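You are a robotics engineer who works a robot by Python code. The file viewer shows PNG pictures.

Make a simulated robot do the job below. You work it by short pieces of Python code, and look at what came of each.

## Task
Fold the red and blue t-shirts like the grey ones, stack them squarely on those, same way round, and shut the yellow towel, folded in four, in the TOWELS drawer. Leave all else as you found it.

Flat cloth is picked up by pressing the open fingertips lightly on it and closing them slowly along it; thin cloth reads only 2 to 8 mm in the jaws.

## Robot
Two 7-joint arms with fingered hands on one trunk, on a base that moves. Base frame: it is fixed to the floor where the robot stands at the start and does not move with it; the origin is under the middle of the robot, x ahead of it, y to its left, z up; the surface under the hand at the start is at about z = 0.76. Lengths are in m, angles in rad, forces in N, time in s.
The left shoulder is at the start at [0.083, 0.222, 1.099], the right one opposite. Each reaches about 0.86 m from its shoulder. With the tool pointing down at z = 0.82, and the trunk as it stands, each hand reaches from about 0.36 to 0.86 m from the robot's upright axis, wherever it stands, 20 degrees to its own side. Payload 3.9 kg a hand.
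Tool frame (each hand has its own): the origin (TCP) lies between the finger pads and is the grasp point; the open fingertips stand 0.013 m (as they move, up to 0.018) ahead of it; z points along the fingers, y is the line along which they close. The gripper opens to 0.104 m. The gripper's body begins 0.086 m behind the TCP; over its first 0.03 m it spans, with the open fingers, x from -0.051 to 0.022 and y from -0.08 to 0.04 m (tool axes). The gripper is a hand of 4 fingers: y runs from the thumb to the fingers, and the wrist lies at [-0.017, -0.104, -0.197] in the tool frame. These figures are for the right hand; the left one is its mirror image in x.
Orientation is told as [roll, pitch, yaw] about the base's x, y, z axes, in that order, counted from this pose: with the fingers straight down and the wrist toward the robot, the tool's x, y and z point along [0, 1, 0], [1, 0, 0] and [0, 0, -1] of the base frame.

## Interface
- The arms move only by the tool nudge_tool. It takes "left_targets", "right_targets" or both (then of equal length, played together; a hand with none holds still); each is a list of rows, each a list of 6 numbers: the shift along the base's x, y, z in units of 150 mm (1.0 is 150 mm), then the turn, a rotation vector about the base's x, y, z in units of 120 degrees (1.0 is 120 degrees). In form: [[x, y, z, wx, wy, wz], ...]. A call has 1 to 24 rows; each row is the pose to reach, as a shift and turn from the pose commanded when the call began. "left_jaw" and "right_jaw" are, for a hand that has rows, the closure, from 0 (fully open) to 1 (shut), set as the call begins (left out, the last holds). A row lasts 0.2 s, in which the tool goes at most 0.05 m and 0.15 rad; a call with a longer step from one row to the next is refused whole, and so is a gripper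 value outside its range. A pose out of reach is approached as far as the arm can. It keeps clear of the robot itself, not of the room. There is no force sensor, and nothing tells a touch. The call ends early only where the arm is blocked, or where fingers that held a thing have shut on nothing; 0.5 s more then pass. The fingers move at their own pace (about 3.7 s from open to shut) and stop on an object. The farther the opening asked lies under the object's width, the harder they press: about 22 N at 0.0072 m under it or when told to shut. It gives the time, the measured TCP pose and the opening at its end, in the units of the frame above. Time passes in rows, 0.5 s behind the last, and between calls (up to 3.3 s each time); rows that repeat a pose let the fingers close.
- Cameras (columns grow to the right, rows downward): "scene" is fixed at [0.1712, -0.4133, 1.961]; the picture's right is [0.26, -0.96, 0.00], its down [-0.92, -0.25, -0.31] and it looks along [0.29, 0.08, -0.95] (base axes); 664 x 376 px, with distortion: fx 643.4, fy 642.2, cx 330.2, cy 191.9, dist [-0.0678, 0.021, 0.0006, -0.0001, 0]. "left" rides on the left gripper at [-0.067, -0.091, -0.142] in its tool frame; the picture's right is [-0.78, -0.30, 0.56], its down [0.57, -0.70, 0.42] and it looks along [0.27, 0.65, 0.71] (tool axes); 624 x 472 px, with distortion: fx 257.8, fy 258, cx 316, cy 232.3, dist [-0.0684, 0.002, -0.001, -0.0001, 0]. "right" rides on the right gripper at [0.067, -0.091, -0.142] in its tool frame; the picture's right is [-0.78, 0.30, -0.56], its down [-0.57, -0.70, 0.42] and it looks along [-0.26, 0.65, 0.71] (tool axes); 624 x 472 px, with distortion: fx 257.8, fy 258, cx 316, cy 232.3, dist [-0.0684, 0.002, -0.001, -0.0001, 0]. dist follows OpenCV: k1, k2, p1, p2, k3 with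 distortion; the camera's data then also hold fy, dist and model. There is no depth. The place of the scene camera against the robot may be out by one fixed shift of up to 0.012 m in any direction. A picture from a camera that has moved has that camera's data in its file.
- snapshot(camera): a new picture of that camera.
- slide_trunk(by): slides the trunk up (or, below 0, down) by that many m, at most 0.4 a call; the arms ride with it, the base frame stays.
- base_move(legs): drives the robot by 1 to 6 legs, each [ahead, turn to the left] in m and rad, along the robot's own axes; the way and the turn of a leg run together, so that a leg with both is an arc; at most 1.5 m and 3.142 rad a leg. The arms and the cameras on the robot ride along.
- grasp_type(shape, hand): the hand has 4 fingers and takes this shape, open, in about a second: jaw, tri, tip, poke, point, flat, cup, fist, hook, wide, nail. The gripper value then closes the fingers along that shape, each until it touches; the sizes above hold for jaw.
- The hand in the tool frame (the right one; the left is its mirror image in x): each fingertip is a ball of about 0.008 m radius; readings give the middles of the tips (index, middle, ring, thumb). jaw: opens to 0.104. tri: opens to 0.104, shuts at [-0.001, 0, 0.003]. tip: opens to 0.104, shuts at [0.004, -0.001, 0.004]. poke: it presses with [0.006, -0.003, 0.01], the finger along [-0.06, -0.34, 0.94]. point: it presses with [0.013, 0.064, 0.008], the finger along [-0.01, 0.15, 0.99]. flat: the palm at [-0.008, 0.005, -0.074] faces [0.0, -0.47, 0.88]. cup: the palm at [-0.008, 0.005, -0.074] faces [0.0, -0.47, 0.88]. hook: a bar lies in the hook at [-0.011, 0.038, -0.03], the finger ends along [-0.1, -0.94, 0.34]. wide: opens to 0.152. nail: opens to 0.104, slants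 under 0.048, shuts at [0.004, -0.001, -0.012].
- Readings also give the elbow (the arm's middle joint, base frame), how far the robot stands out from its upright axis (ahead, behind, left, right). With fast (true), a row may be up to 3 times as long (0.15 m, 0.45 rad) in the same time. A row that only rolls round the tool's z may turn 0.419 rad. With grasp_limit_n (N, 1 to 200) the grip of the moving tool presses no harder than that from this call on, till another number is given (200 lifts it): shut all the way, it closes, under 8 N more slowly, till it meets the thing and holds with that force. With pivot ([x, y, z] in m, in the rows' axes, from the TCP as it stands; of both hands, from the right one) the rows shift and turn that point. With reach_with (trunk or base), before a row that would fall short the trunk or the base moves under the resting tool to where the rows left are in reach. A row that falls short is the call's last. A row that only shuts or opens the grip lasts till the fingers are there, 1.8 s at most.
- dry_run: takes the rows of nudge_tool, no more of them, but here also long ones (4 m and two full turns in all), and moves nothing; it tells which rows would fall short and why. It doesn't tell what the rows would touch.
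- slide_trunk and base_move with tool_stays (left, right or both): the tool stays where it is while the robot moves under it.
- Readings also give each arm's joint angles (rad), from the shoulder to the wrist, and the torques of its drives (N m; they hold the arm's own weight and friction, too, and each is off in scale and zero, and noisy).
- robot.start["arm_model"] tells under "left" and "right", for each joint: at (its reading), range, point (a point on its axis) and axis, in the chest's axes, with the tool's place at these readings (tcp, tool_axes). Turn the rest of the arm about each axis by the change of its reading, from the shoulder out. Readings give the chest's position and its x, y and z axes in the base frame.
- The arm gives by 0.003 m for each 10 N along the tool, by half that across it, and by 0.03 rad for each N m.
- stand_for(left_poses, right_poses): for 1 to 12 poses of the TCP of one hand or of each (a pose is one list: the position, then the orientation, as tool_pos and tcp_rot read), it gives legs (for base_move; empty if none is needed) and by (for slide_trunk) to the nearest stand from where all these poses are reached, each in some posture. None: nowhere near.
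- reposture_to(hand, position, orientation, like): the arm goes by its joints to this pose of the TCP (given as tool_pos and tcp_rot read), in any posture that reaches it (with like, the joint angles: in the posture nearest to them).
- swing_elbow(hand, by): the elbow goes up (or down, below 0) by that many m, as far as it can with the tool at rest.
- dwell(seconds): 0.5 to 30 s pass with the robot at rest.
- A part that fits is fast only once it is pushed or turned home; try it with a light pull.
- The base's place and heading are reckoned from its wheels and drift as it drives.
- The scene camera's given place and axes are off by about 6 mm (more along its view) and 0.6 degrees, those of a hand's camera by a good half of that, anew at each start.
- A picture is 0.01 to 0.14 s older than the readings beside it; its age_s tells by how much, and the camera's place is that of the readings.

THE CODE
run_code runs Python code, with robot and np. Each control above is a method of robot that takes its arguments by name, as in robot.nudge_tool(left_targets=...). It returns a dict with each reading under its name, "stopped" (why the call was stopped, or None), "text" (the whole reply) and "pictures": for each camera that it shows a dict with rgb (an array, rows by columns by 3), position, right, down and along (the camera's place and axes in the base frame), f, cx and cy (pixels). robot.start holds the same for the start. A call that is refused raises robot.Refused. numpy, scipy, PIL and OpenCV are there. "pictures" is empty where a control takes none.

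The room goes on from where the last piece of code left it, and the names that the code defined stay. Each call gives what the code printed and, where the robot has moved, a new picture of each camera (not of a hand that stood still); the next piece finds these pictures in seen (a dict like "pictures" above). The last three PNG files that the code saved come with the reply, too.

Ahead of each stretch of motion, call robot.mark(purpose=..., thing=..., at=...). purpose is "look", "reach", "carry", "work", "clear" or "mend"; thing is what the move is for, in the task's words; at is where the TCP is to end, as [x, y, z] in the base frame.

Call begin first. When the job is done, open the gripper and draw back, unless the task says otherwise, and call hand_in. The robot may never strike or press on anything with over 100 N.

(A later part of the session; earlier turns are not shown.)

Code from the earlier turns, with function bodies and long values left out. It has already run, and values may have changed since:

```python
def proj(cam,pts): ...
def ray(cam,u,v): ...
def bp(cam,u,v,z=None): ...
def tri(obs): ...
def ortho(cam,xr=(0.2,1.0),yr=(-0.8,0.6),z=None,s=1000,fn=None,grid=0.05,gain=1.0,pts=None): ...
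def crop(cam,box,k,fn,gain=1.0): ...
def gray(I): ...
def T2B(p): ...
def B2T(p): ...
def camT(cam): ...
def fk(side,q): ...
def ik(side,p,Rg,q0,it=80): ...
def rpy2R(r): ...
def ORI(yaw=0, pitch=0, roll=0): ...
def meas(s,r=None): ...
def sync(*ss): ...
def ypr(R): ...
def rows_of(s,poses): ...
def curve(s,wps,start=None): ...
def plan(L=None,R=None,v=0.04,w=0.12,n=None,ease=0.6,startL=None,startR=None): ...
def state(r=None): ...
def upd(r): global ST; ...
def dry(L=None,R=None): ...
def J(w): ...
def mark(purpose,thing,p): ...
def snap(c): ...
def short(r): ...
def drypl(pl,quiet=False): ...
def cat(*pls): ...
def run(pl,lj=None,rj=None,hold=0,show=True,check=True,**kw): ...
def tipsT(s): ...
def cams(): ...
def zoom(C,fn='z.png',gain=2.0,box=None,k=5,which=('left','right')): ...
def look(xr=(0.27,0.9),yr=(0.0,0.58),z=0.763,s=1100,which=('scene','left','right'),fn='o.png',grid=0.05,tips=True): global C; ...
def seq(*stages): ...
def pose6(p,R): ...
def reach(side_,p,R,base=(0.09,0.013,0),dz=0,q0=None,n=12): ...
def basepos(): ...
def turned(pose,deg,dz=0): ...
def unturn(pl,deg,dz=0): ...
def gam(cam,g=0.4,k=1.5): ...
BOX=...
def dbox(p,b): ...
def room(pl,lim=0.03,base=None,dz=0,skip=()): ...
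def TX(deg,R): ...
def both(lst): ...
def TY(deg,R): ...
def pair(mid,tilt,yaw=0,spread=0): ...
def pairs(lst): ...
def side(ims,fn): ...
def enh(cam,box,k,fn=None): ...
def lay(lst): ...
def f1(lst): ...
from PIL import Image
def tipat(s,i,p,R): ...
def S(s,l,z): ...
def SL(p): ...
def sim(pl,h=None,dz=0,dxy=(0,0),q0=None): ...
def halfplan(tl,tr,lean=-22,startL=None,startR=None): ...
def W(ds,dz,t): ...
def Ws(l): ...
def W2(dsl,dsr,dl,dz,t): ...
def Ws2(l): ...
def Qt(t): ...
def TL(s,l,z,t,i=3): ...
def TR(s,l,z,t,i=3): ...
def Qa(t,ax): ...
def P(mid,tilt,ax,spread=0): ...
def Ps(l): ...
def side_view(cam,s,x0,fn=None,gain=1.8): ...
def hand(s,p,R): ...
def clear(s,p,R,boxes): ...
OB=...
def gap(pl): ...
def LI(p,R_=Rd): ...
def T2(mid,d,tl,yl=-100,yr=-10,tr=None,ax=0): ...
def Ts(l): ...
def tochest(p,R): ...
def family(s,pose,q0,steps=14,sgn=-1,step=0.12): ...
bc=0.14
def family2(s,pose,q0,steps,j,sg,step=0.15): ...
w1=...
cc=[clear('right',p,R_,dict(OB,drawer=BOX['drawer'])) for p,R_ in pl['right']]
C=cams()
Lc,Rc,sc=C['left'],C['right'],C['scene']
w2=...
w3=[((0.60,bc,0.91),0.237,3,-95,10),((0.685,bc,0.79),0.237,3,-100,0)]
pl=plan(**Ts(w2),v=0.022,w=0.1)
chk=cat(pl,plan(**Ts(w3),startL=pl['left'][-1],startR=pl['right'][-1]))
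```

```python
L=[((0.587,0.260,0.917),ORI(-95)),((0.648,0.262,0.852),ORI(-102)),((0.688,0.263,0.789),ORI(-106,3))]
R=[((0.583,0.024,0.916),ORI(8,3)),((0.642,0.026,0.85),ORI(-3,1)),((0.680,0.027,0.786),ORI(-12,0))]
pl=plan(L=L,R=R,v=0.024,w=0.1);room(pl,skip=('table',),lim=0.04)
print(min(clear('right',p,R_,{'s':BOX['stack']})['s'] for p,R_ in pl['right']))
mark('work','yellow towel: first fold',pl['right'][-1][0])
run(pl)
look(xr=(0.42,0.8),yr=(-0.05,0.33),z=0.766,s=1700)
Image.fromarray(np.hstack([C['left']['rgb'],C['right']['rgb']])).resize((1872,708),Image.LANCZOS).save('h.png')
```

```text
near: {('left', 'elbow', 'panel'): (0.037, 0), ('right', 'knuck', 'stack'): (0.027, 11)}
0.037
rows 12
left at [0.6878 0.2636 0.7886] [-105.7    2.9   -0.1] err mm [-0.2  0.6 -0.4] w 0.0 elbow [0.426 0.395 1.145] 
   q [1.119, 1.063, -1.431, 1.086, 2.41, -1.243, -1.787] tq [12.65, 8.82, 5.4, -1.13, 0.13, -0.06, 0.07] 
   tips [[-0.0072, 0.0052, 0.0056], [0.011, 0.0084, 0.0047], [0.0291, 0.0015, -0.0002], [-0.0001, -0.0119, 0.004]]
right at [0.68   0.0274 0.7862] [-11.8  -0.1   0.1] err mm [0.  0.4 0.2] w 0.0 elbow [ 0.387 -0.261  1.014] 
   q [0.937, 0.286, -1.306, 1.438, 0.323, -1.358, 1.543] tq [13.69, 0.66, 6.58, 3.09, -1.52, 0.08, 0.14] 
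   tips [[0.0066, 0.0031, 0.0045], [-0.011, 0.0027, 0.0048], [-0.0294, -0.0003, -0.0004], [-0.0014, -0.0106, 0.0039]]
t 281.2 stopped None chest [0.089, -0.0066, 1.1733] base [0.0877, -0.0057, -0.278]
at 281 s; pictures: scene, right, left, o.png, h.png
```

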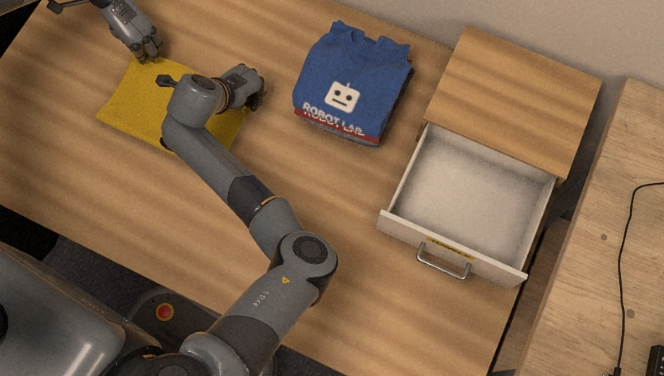

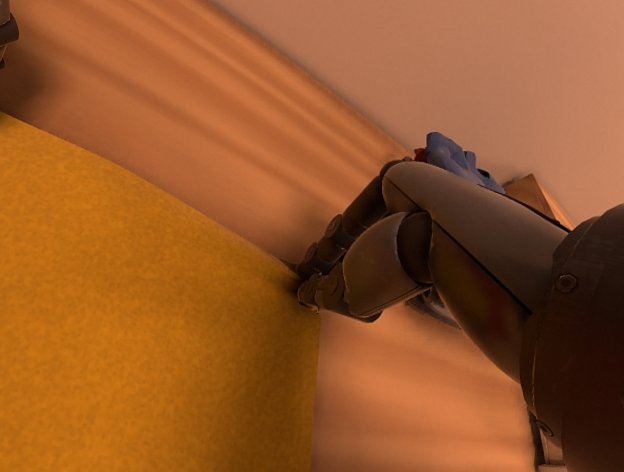

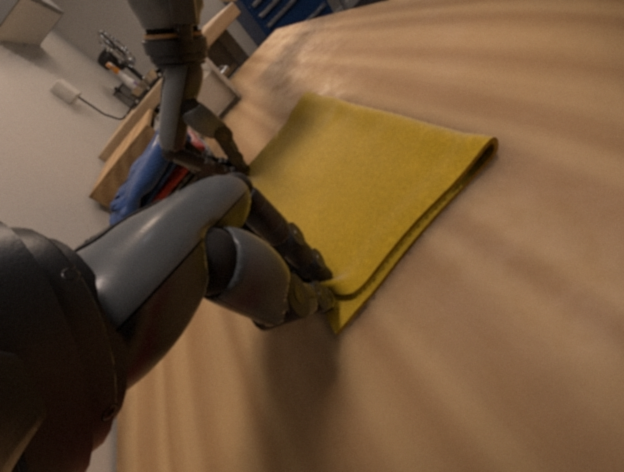

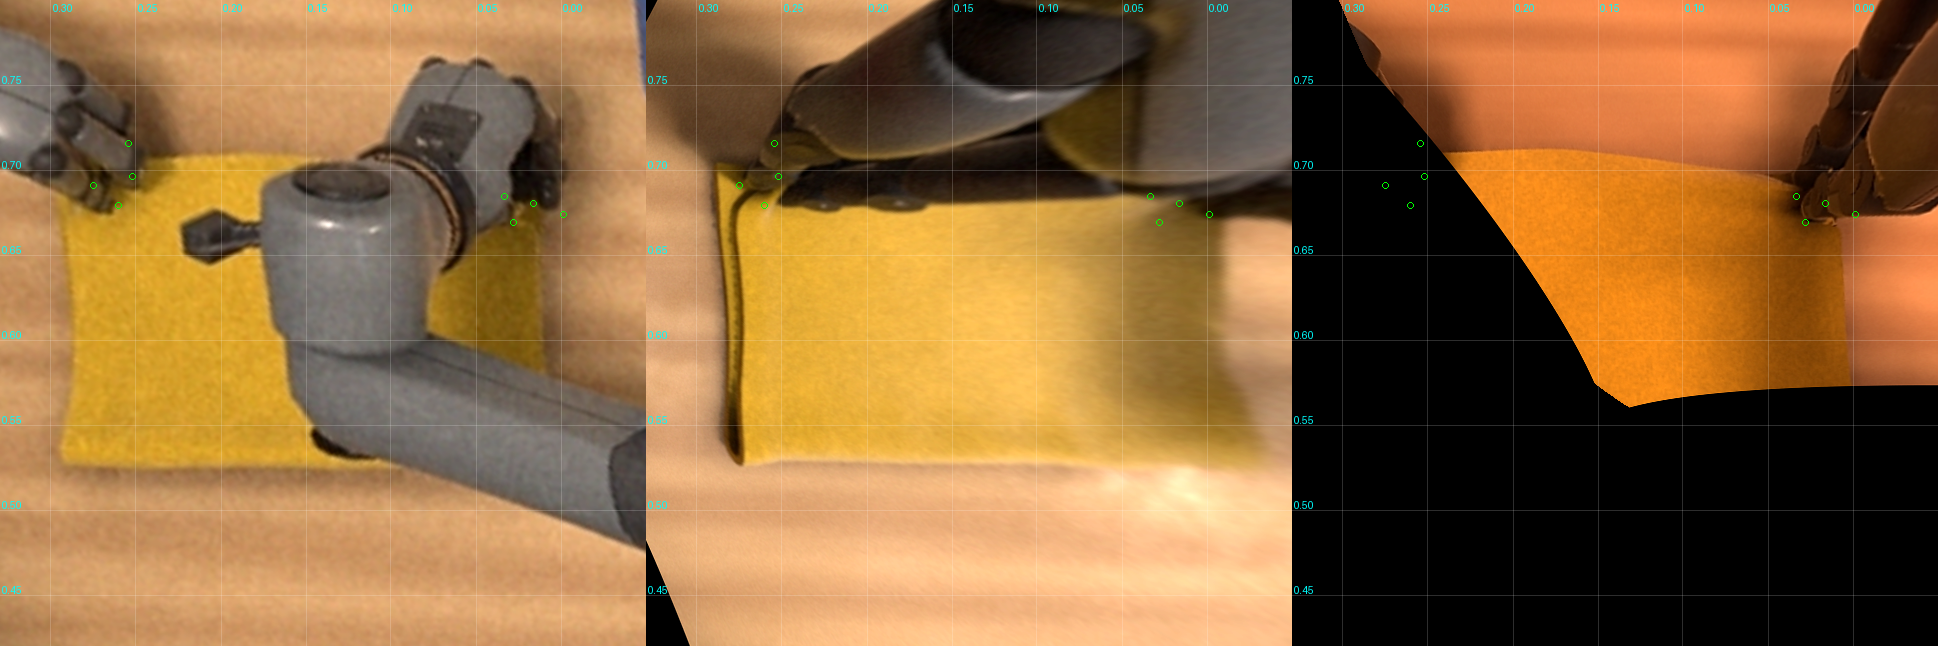

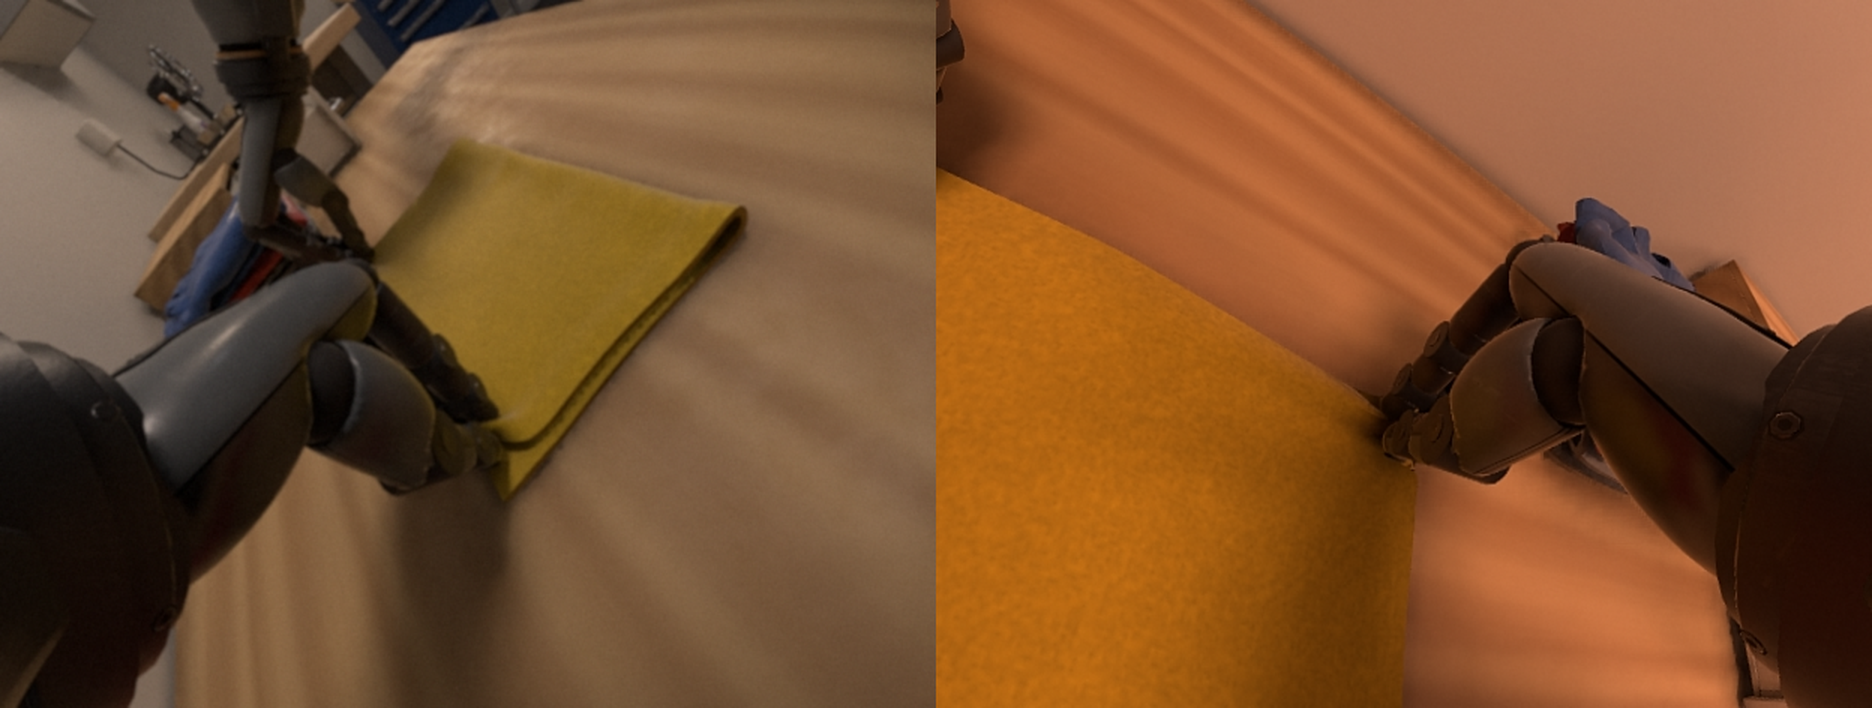

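```python
p0=plan(L=[((0.684,0.264,0.785),ORI(-104,3))],R=[((0.679,0.027,0.782),ORI(-12,0))],n=2)
s1=dict(L=[((0.684,0.272,0.786),ORI(-100,3))],R=[((0.686,0.025,0.784),ORI(-12,0))],n=5,startL=p0['left'][-1],startR=p0['right'][-1])
s2=dict(L=[((0.684,0.275,0.797),ORI(-98,3)),((0.683,0.277,0.803),ORI(-95,3)),((0.682,0.277,0.805),ORI(-92,3))],
        R=[((0.682,0.032,0.82),ORI(0,0)),((0.59,0.14,0.85),ORI(48,-2)),((0.545,0.255,0.82),ORI(88,-4))],v=0.04,w=0.135)
p1=seq(s1,s2);al=cat(p0,p1);print(drypl(al),gap(al),len(al['left']));room(al,skip=('table',))
ex=plan(L=[((0.682,0.271,0.777),ORI(-92,3))],R=[((0.545,0.272,0.774),ORI(88,-4))],startL=p1['left'][-1],startR=p1['right'][-1],n=3)
fo=plan(L=[((0.682,0.25,0.835),ORI(-90,0)),((0.682,0.15,0.875),ORI(-88,-6)),((0.682,0.07,0.84),ORI(-86,-12)),((0.682,0.03,0.80),ORI(-86,-15))],
        R=[((0.545,0.25,0.835),ORI(88,0)),((0.545,0.15,0.875),ORI(88,6)),((0.545,0.07,0.84),ORI(88,12)),((0.545,0.03,0.80),ORI(88,15))],startL=ex['left'][-1],startR=ex['right'][-1])
a2=cat(p1,ex,fo);print(drypl(a2),gap(a2),min(clear('left',p,R_,{'s':BOX['stack']})['s'] for p,R_ in a2['left']))
```

```text
True 0.043 24
  near: {('right', 'knuck', 'stack'): (0.025, 6)}
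True 0.043 0.029
at 281 s; pictures: scene
```

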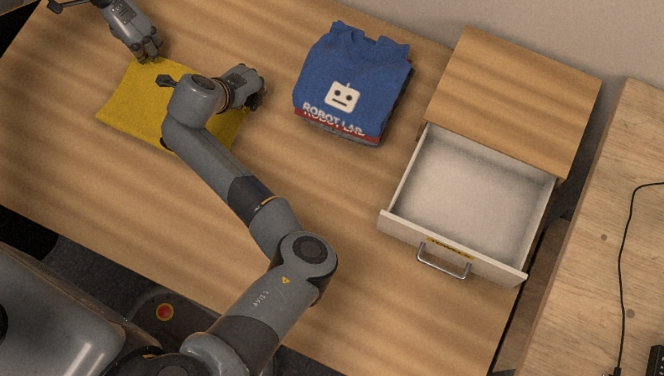

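```python
run(p0,show=False)
mark('reach','yellow towel left edge',(0.545,0.272,0.774))
run(p1,lj=J(0.03),rj=J(0.03))
look(xr=(0.42,0.8),yr=(-0.05,0.33),z=0.766,s=1700)
Image.fromarray(np.hstack([C['left']['rgb'],C['right']['rgb']])).resize((1872,708),Image.LANCZOS).save('h.png')
```

```text
rows 22
left at [0.6823 0.2775 0.8048] [-92.    3.2  -0.1] err mm [ 0.3  0.5 -0.2] w 0.0317 elbow [0.4   0.427 1.17 ] 
   q [1.131, 1.227, -1.48, 1.278, 2.478, -1.051, -1.618] tq [11.29, 7.92, 6.26, -1.72, 0.4, -0.09, 0.0] 
   tips [[-0.0091, 0.0215, 0.0039], [0.0107, 0.0226, 0.0037], [0.0312, 0.0228, 0.0006], [-0.0007, -0.0239, 0.0032]]
right at [0.5446 0.2557 0.8207] [87.8 -4.2  0. ] err mm [-0.4  0.7  0.7] w 0.0315 elbow [ 0.419 -0.153  1.084] 
   q [1.274, -0.016, -1.388, 1.262, 1.307, -0.871, -0.147] tq [13.25, 0.26, 7.31, 2.14, -0.86, 0.67, 0.15] 
   tips [[0.0088, 0.023, 0.0035], [-0.0105, 0.0232, 0.0027], [-0.0305, 0.0231, 0.0005], [-0.0011, -0.0241, 0.0029]]
t 287.0 stopped None chest [0.0889, -0.0068, 1.1739] base [0.0877, -0.0057, -0.278]
at 287 s; pictures: scene, right, left, o.png, h.png
```

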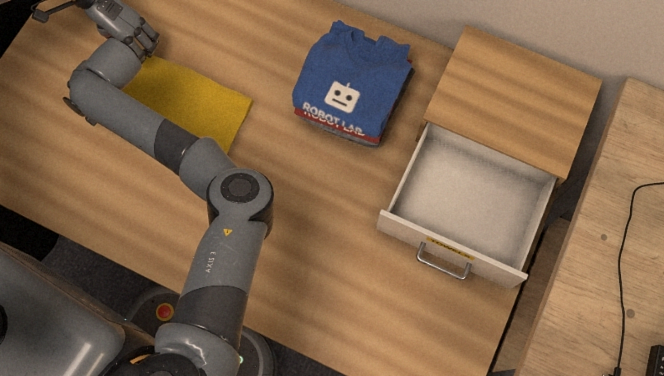

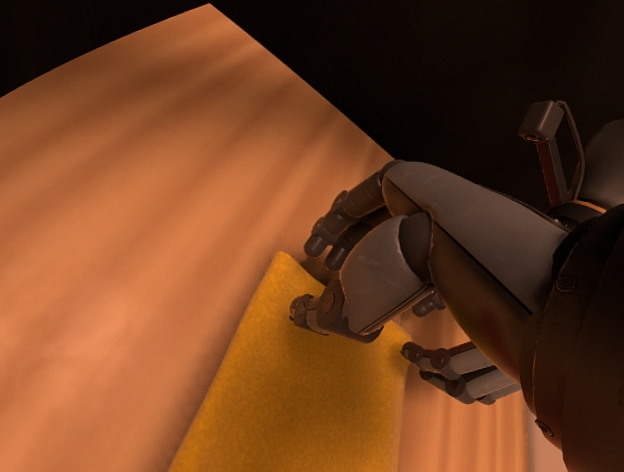

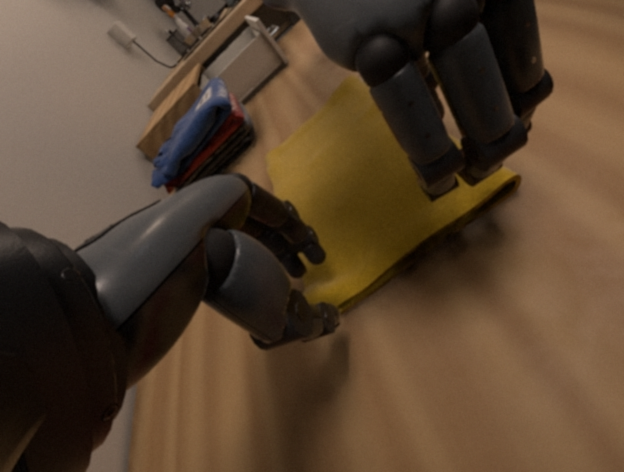

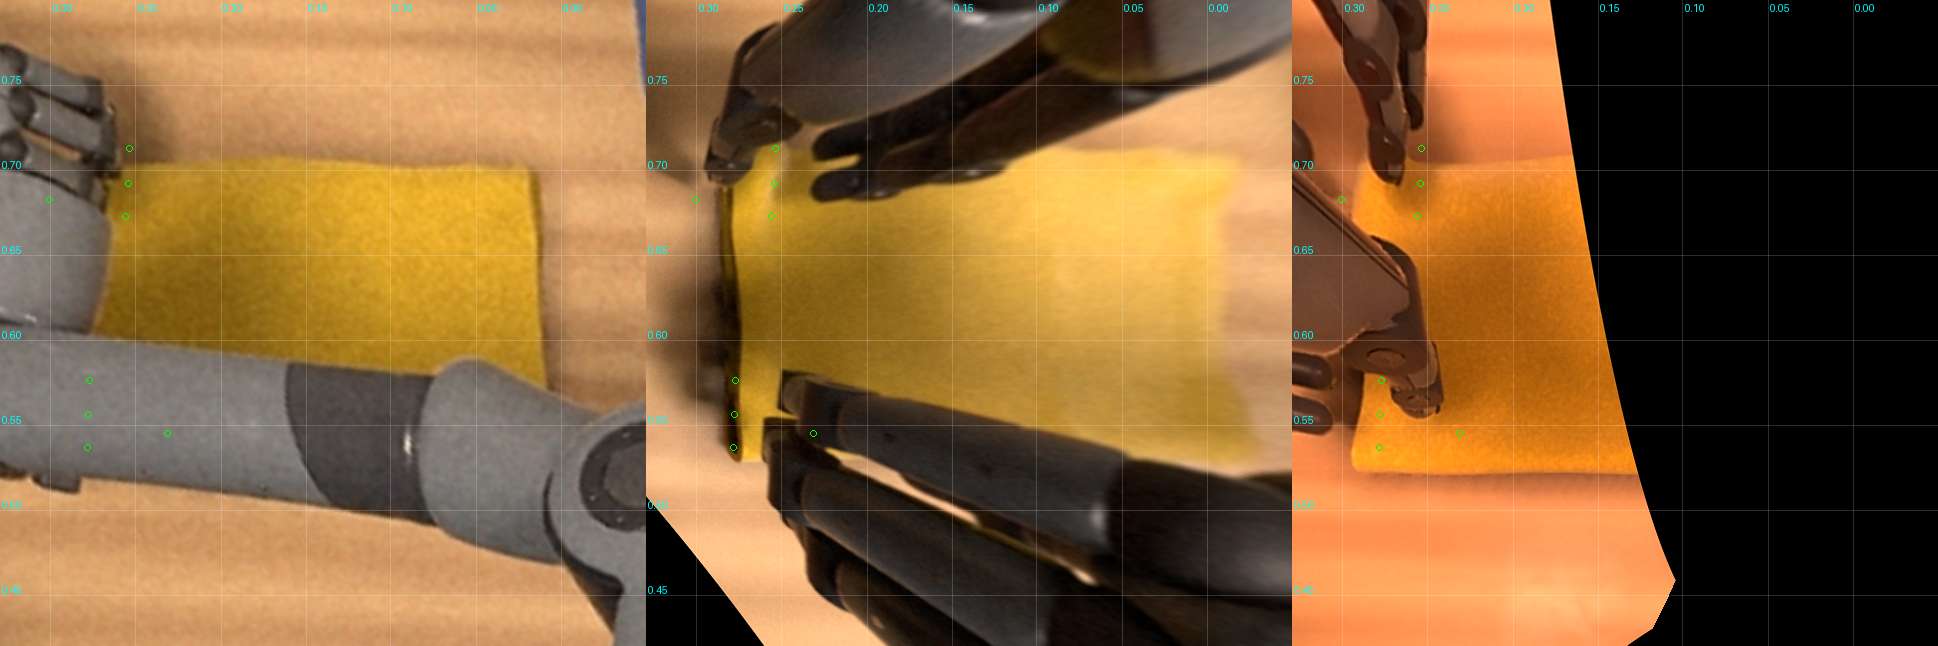

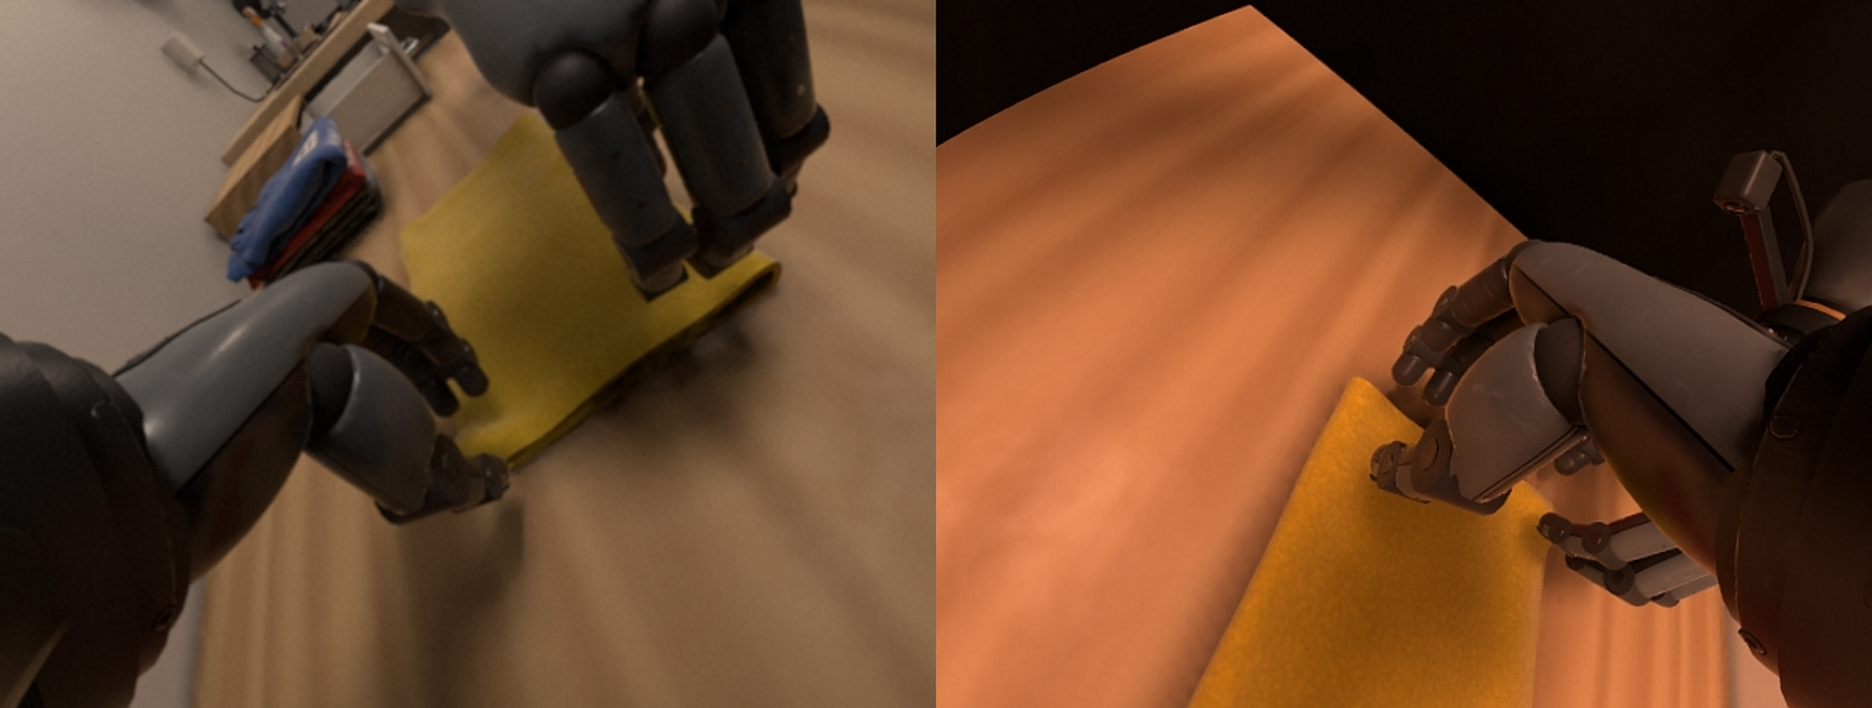

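```python
gl=np.array((0.682,0.268,0.7768));gr=np.array((0.547,0.2715,0.7735))
RL,RR=ORI(-92,3),ORI(88,-4)
pl=plan(L=[(gl+[0,0.003,0.014],RL),(gl,RL)],R=[(gr+[0,-0.002,0.022],RR),(gr,RR)],n=4)
run(pl,show=False)
run(plan(L=[(gl+[0,-0.003,0],RL)],R=[(gr+[0,-0.004,0],ORI(88,-3))],n=5),lj=1,rj=1,hold=1)
look(xr=(0.42,0.8),yr=(-0.05,0.33),z=0.766,s=1700)
zoom(C)
```

```text
rows 6
left at [0.6822 0.2632 0.7821] [-92.    3.5   0.2] err mm [ 0.2 -1.8  5.3] w 0.0 elbow [0.408 0.418 1.156] 
   q [1.098, 1.166, -1.473, 1.239, 2.473, -1.018, -1.634] tq [8.55, 8.3, 2.56, -1.89, -1.26, 0.21, -0.19] 
   tips [[-0.0077, 0.0078, 0.0046], [0.0104, 0.0071, 0.0042], [0.0287, 0.0004, 0.0004], [-0.0007, -0.0131, 0.0038]]
right at [0.5465 0.2694 0.7765] [87.9 -3.1 -0.3] err mm [-0.5  1.9  3. ] w 0.0053 elbow [ 0.411 -0.125  1.086] 
   q [1.311, -0.112, -1.524, 1.086, 1.436, -0.712, -0.222] tq [11.75, 0.62, 4.95, 0.51, -0.45, -0.02, 0.07] 
   tips [[0.0066, 0.0034, 0.0043], [-0.0117, 0.005, 0.0039], [-0.0302, 0.0031, -0.0004], [-0.0002, -0.0212, 0.0028]]
t 289.9 stopped None chest [0.0871, -0.0073, 1.1745] base [0.0877, -0.0057, -0.278]
at 290 s; pictures: scene, right, left, o.png, z.png
```

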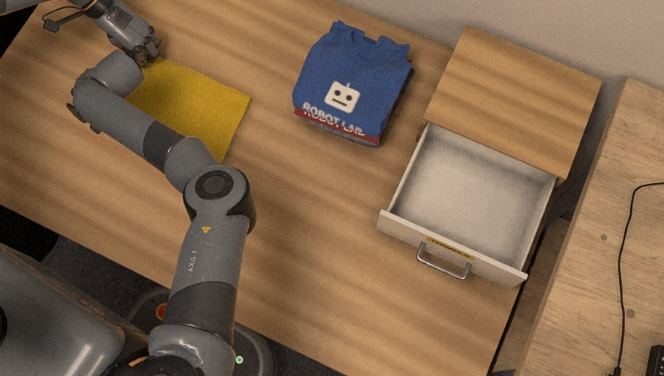

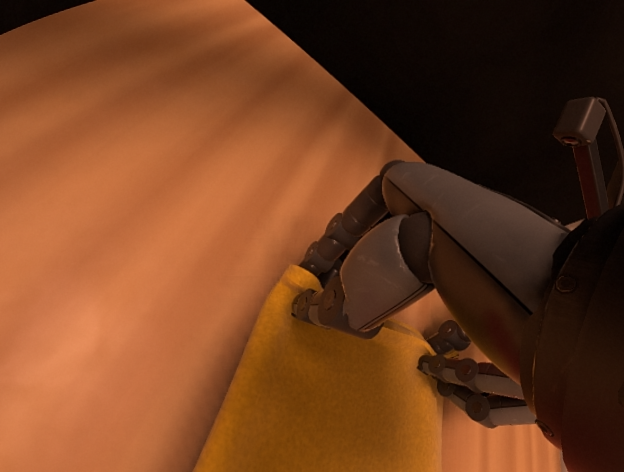

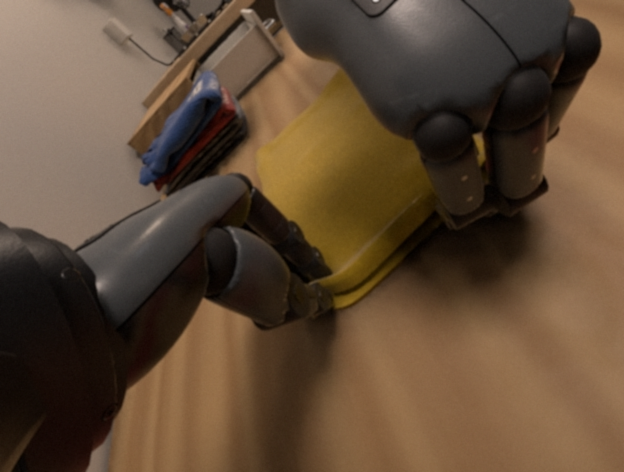

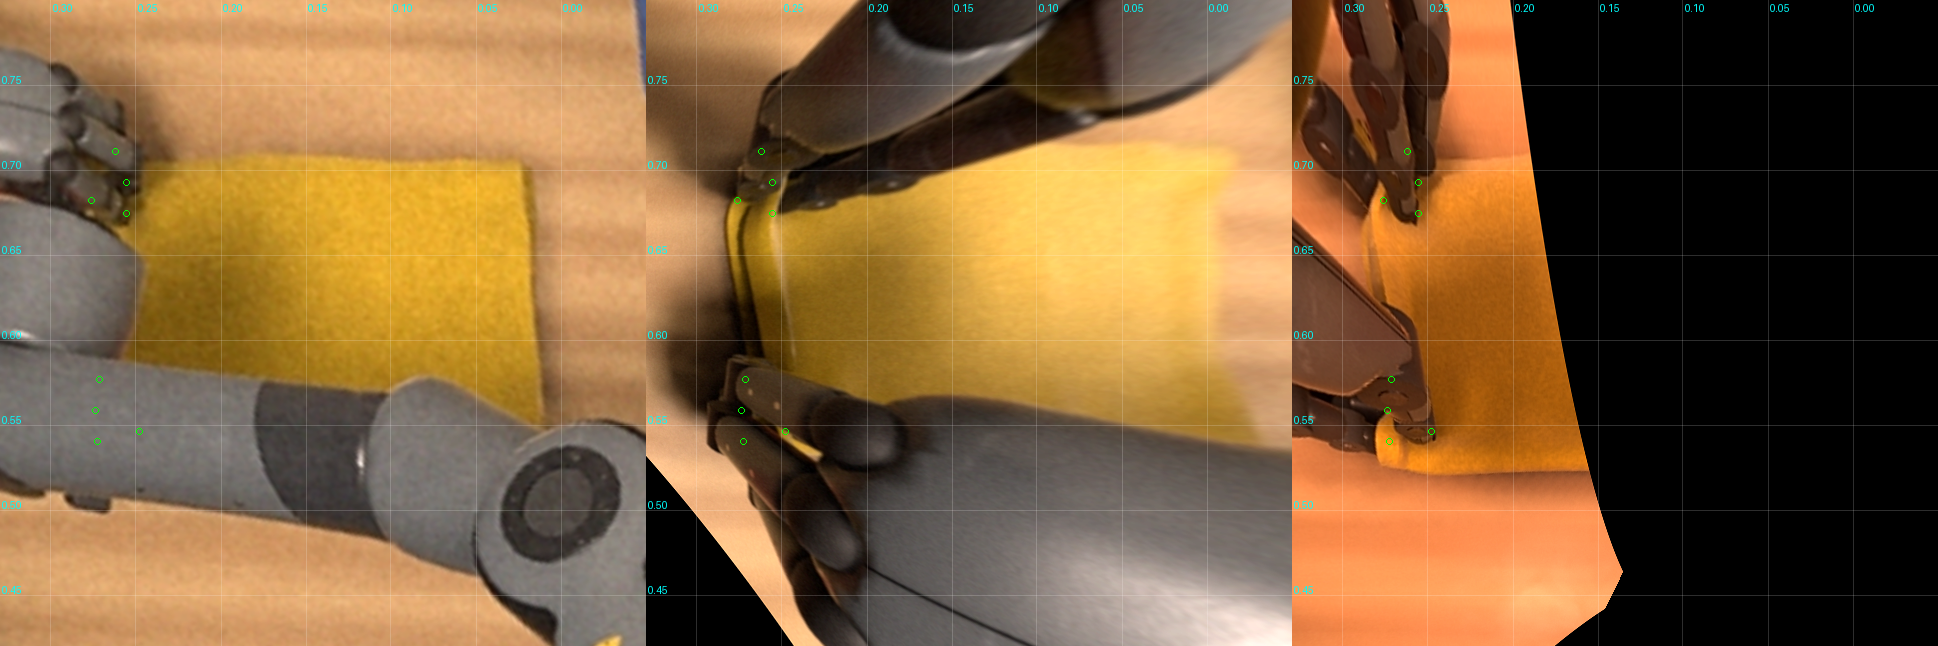

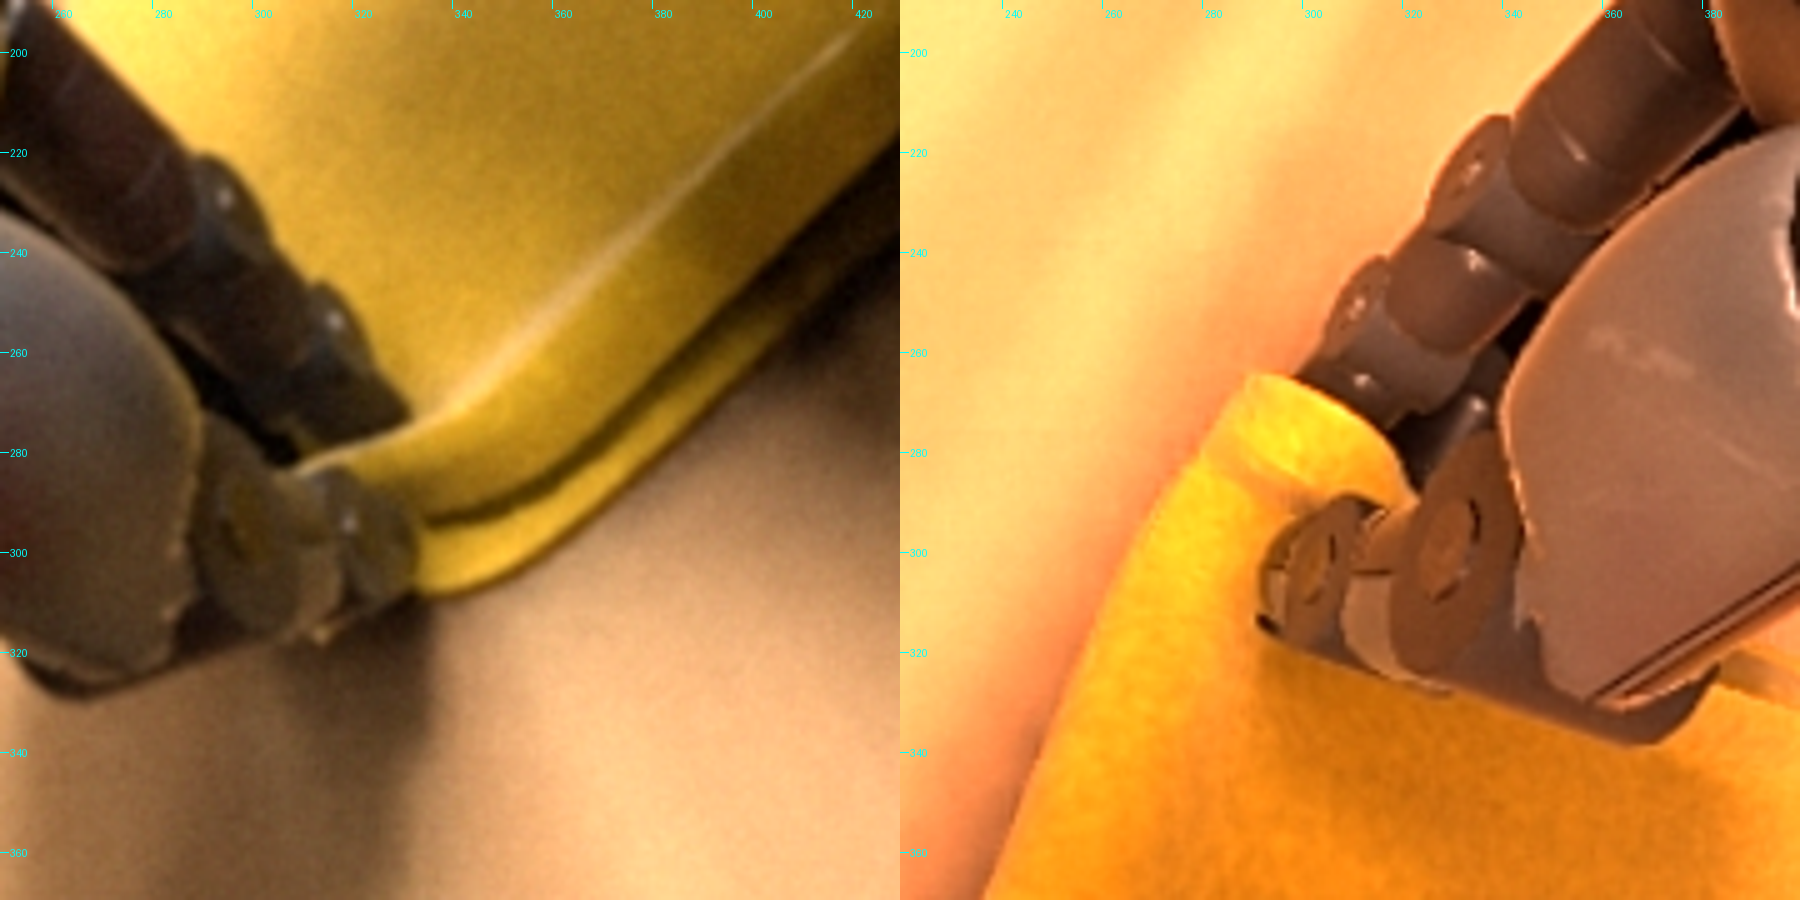

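```python
L=[((0.683,0.240,0.83),ORI(-91,0)),((0.684,0.155,0.873),ORI(-89,-7)),((0.685,0.08,0.842),ORI(-87,-14)),((0.686,0.041,0.803),ORI(-86,-19))]
R=[((0.547,0.244,0.828),ORI(88,0)),((0.547,0.160,0.871),ORI(89,7)),((0.548,0.087,0.84),ORI(90,14)),((0.548,0.05,0.802),ORI(90,20))]
pl=plan(L=L,R=R,v=0.026,w=0.1)
print(gap(pl),min(clear('left',p,R_,{'s':BOX['stack']})['s'] for p,R_ in pl['left']));room(pl,skip=('table',))
mark('work','yellow towel: second fold',pl['right'][-1][0])
run(pl)
look(xr=(0.45,0.78),yr=(-0.08,0.25),z=0.77,s=1950)
Image.fromarray(np.hstack([C['left']['rgb'],C['right']['rgb']])).resize((1872,708),Image.LANCZOS).save('h.png')
```

```text
0.055 0.036
rows 13
left at [0.6858 0.0414 0.8037] [-85.7 -18.9   0.2] err mm [-0.2  0.4  0.7] w 0.0 elbow [0.482 0.289 1.203] 
   q [1.531, 0.752, -1.833, 1.487, 1.918, -0.752, -0.543] tq [13.15, 5.52, 6.5, -3.76, -1.12, 0.46, -0.2] 
   tips [[-0.0063, 0.0058, 0.0054], [0.0113, 0.0055, 0.0036], [0.0286, -0.0002, -0.0001], [-0.0002, -0.0093, 0.0025]]
right at [0.5482 0.0502 0.8023] [89.9 20.2 -0.2] err mm [0.2 0.2 0.3] w 0.0 elbow [ 0.359 -0.382  1.059] 
   q [0.923, 0.744, -1.267, 1.812, 1.805, -0.571, -0.864] tq [13.31, 1.72, 7.05, 3.44, -0.13, 0.14, 0.28] 
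   tips [[0.0065, 0.0018, 0.0035], [-0.0108, 0.0031, 0.0048], [-0.0292, 0.0017, 0.0015], [-0.0003, -0.0138, 0.0034]]
t 293.1 stopped None chest [0.0885, -0.0071, 1.1722] base [0.0877, -0.0057, -0.278]
at 293 s; pictures: scene, right, left, o.png, h.png
```

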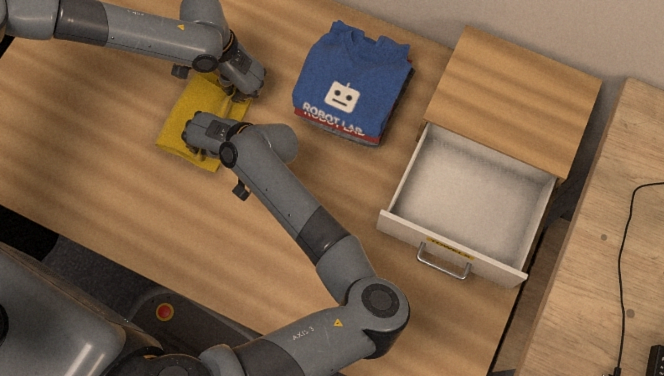

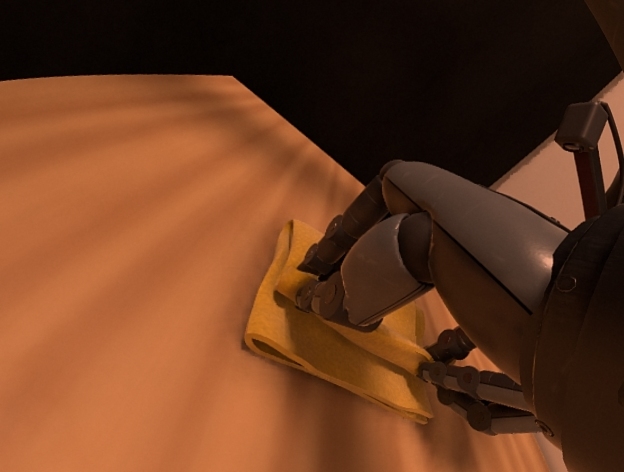

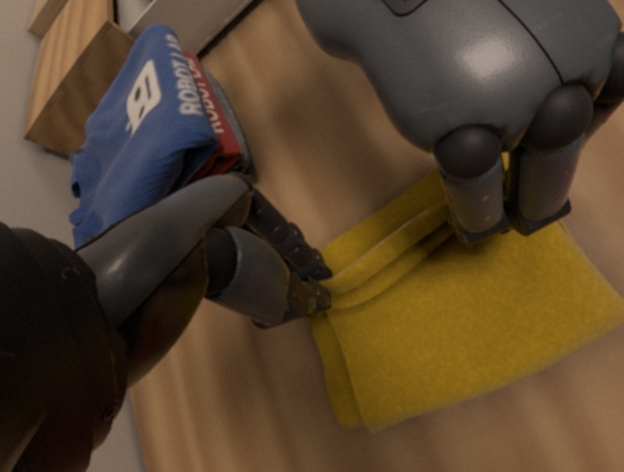

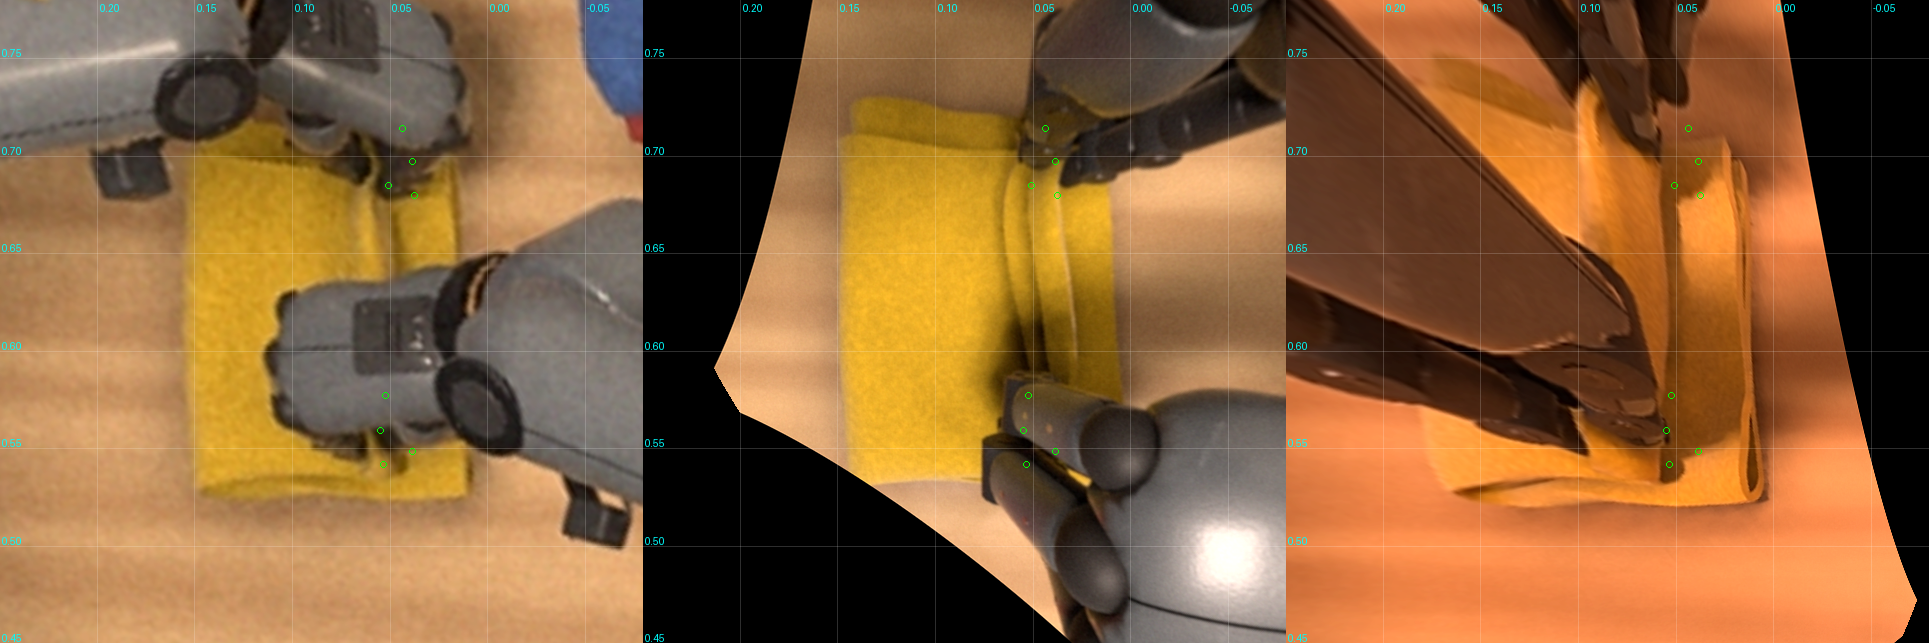

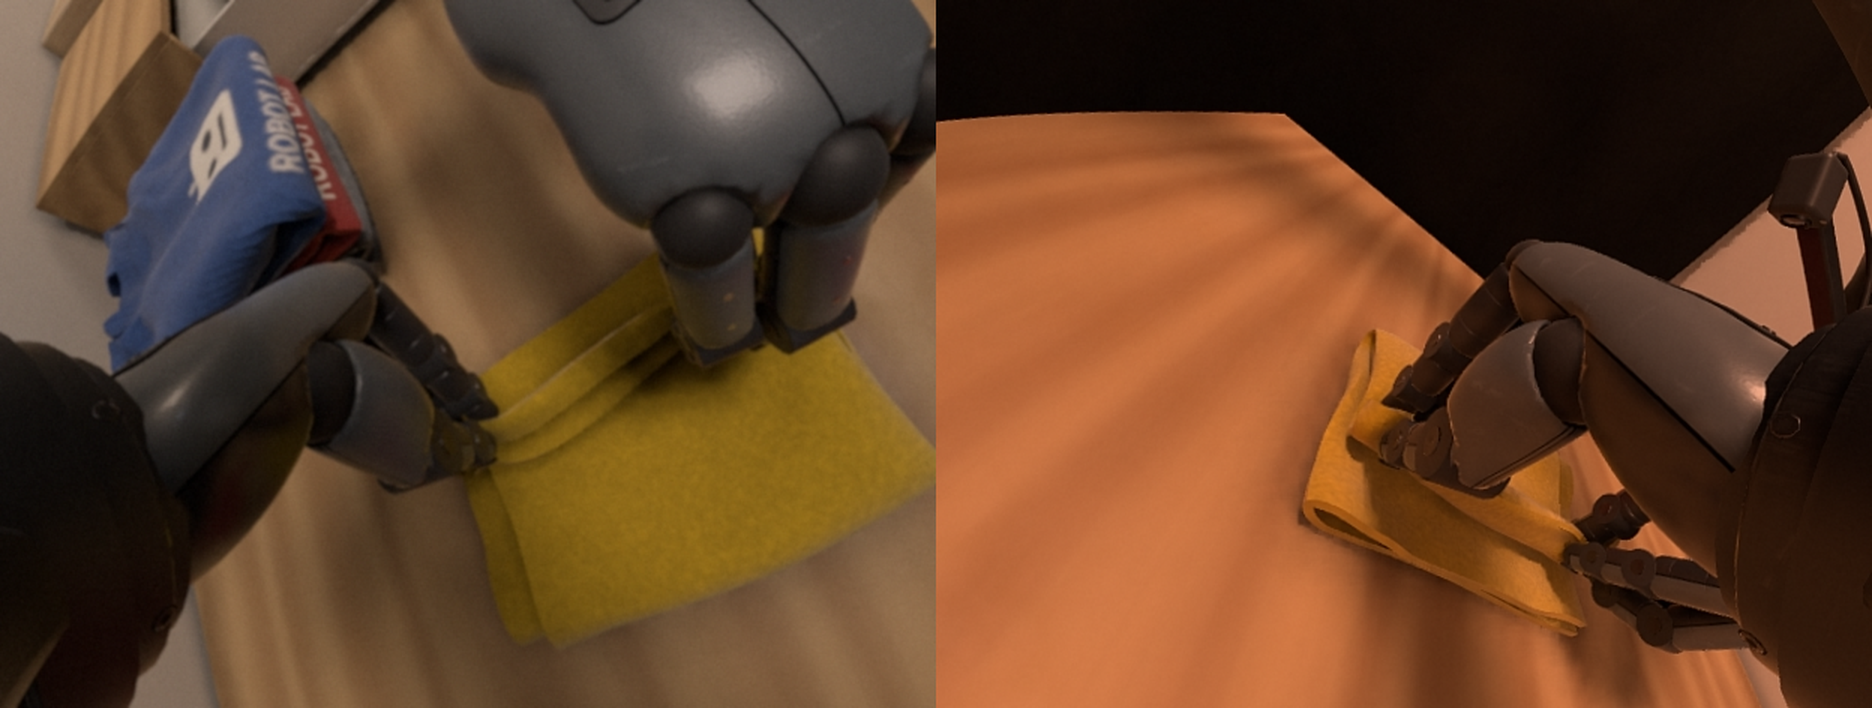

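```python
sc=C['scene']
crop(sc,(370,110,570,300),7,'z1.png',1.1)
s1=dict(L=[((0.686,0.039,0.802),ORI(-86,-17)),((0.686,0.022,0.80),ORI(-86,-7))],R=[((0.548,0.046,0.803),ORI(90,19)),((0.548,0.022,0.805),ORI(90,8))],n=6)
s2=dict(L=[((0.686,0.03,0.845),ORI(-86,-3)),((0.68,0.2,0.90),ORI(-80,0)),((0.66,0.30,0.91),ORI(-72,0))],R=[((0.552,0.022,0.845),ORI(82,4)),((0.62,0.05,0.87),ORI(42,0)),((0.69,0.08,0.84),ORI(3,-6))],v=0.045,w=0.135)
p1=seq(s1,s2);print(len(p1['left']),drypl(p1),gap(p1),min(clear('left',p,R_,{'s':BOX['stack']})['s'] for p,R_ in p1['left']));room(p1,skip=('table',))
for sgn,ro in((-1,0),(1,12)):
    y=90*sgn;bm=-0.46
    wp=[((0.695,0.08,0.777),ORI(3,-5)),((0.66,0.07,0.90),ORI(3,8)),((0.63,-0.05,1.05),ORI(y/4,10)),((0.64,-0.25,1.08),ORI(y*0.7,0,-sgn*ro/2)),((0.665,bm-0.09*sgn,1.08),ORI(y,-10*max(sgn,0),-sgn*ro)),((0.665,bm-0.09*sgn,0.955),ORI(y,-10*max(sgn,0),-sgn*ro)),((0.665,bm-0.04*sgn,0.92),ORI(y,0,-sgn*ro)),((0.665,bm+0.03*sgn,0.85),ORI(y,8,-sgn*ro/2)),((0.665,bm+0.065*sgn,0.80),ORI(y,12,-sgn*ro/2))]
    pr=plan(R=wp,startR=p1['right'][-1],v=0.045,w=0.13)
    al={'right':p1['right']+pr['right'],'left':p1['left']+[p1['left'][-1]]*len(pr['right'])}
    print(sgn,len(pr['right']),drypl(al),sim(al)['right'])
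```

```text
21 True 0.031 0.025
  near: {('left', 'knuck', 'stack'): (0.025, 5)}
-1 34 True {'emax': 0.0003, 'bad': [], 'elb': 0.449, 'q4': (np.float64(1.25), np.float64(2.12))}
1 47 True {'emax': 0.0003, 'bad': [], 'elb': 0.485, 'q4': (np.float64(0.59), np.float64(2.24))}
at 293 s; pictures: scene, z1.png
```

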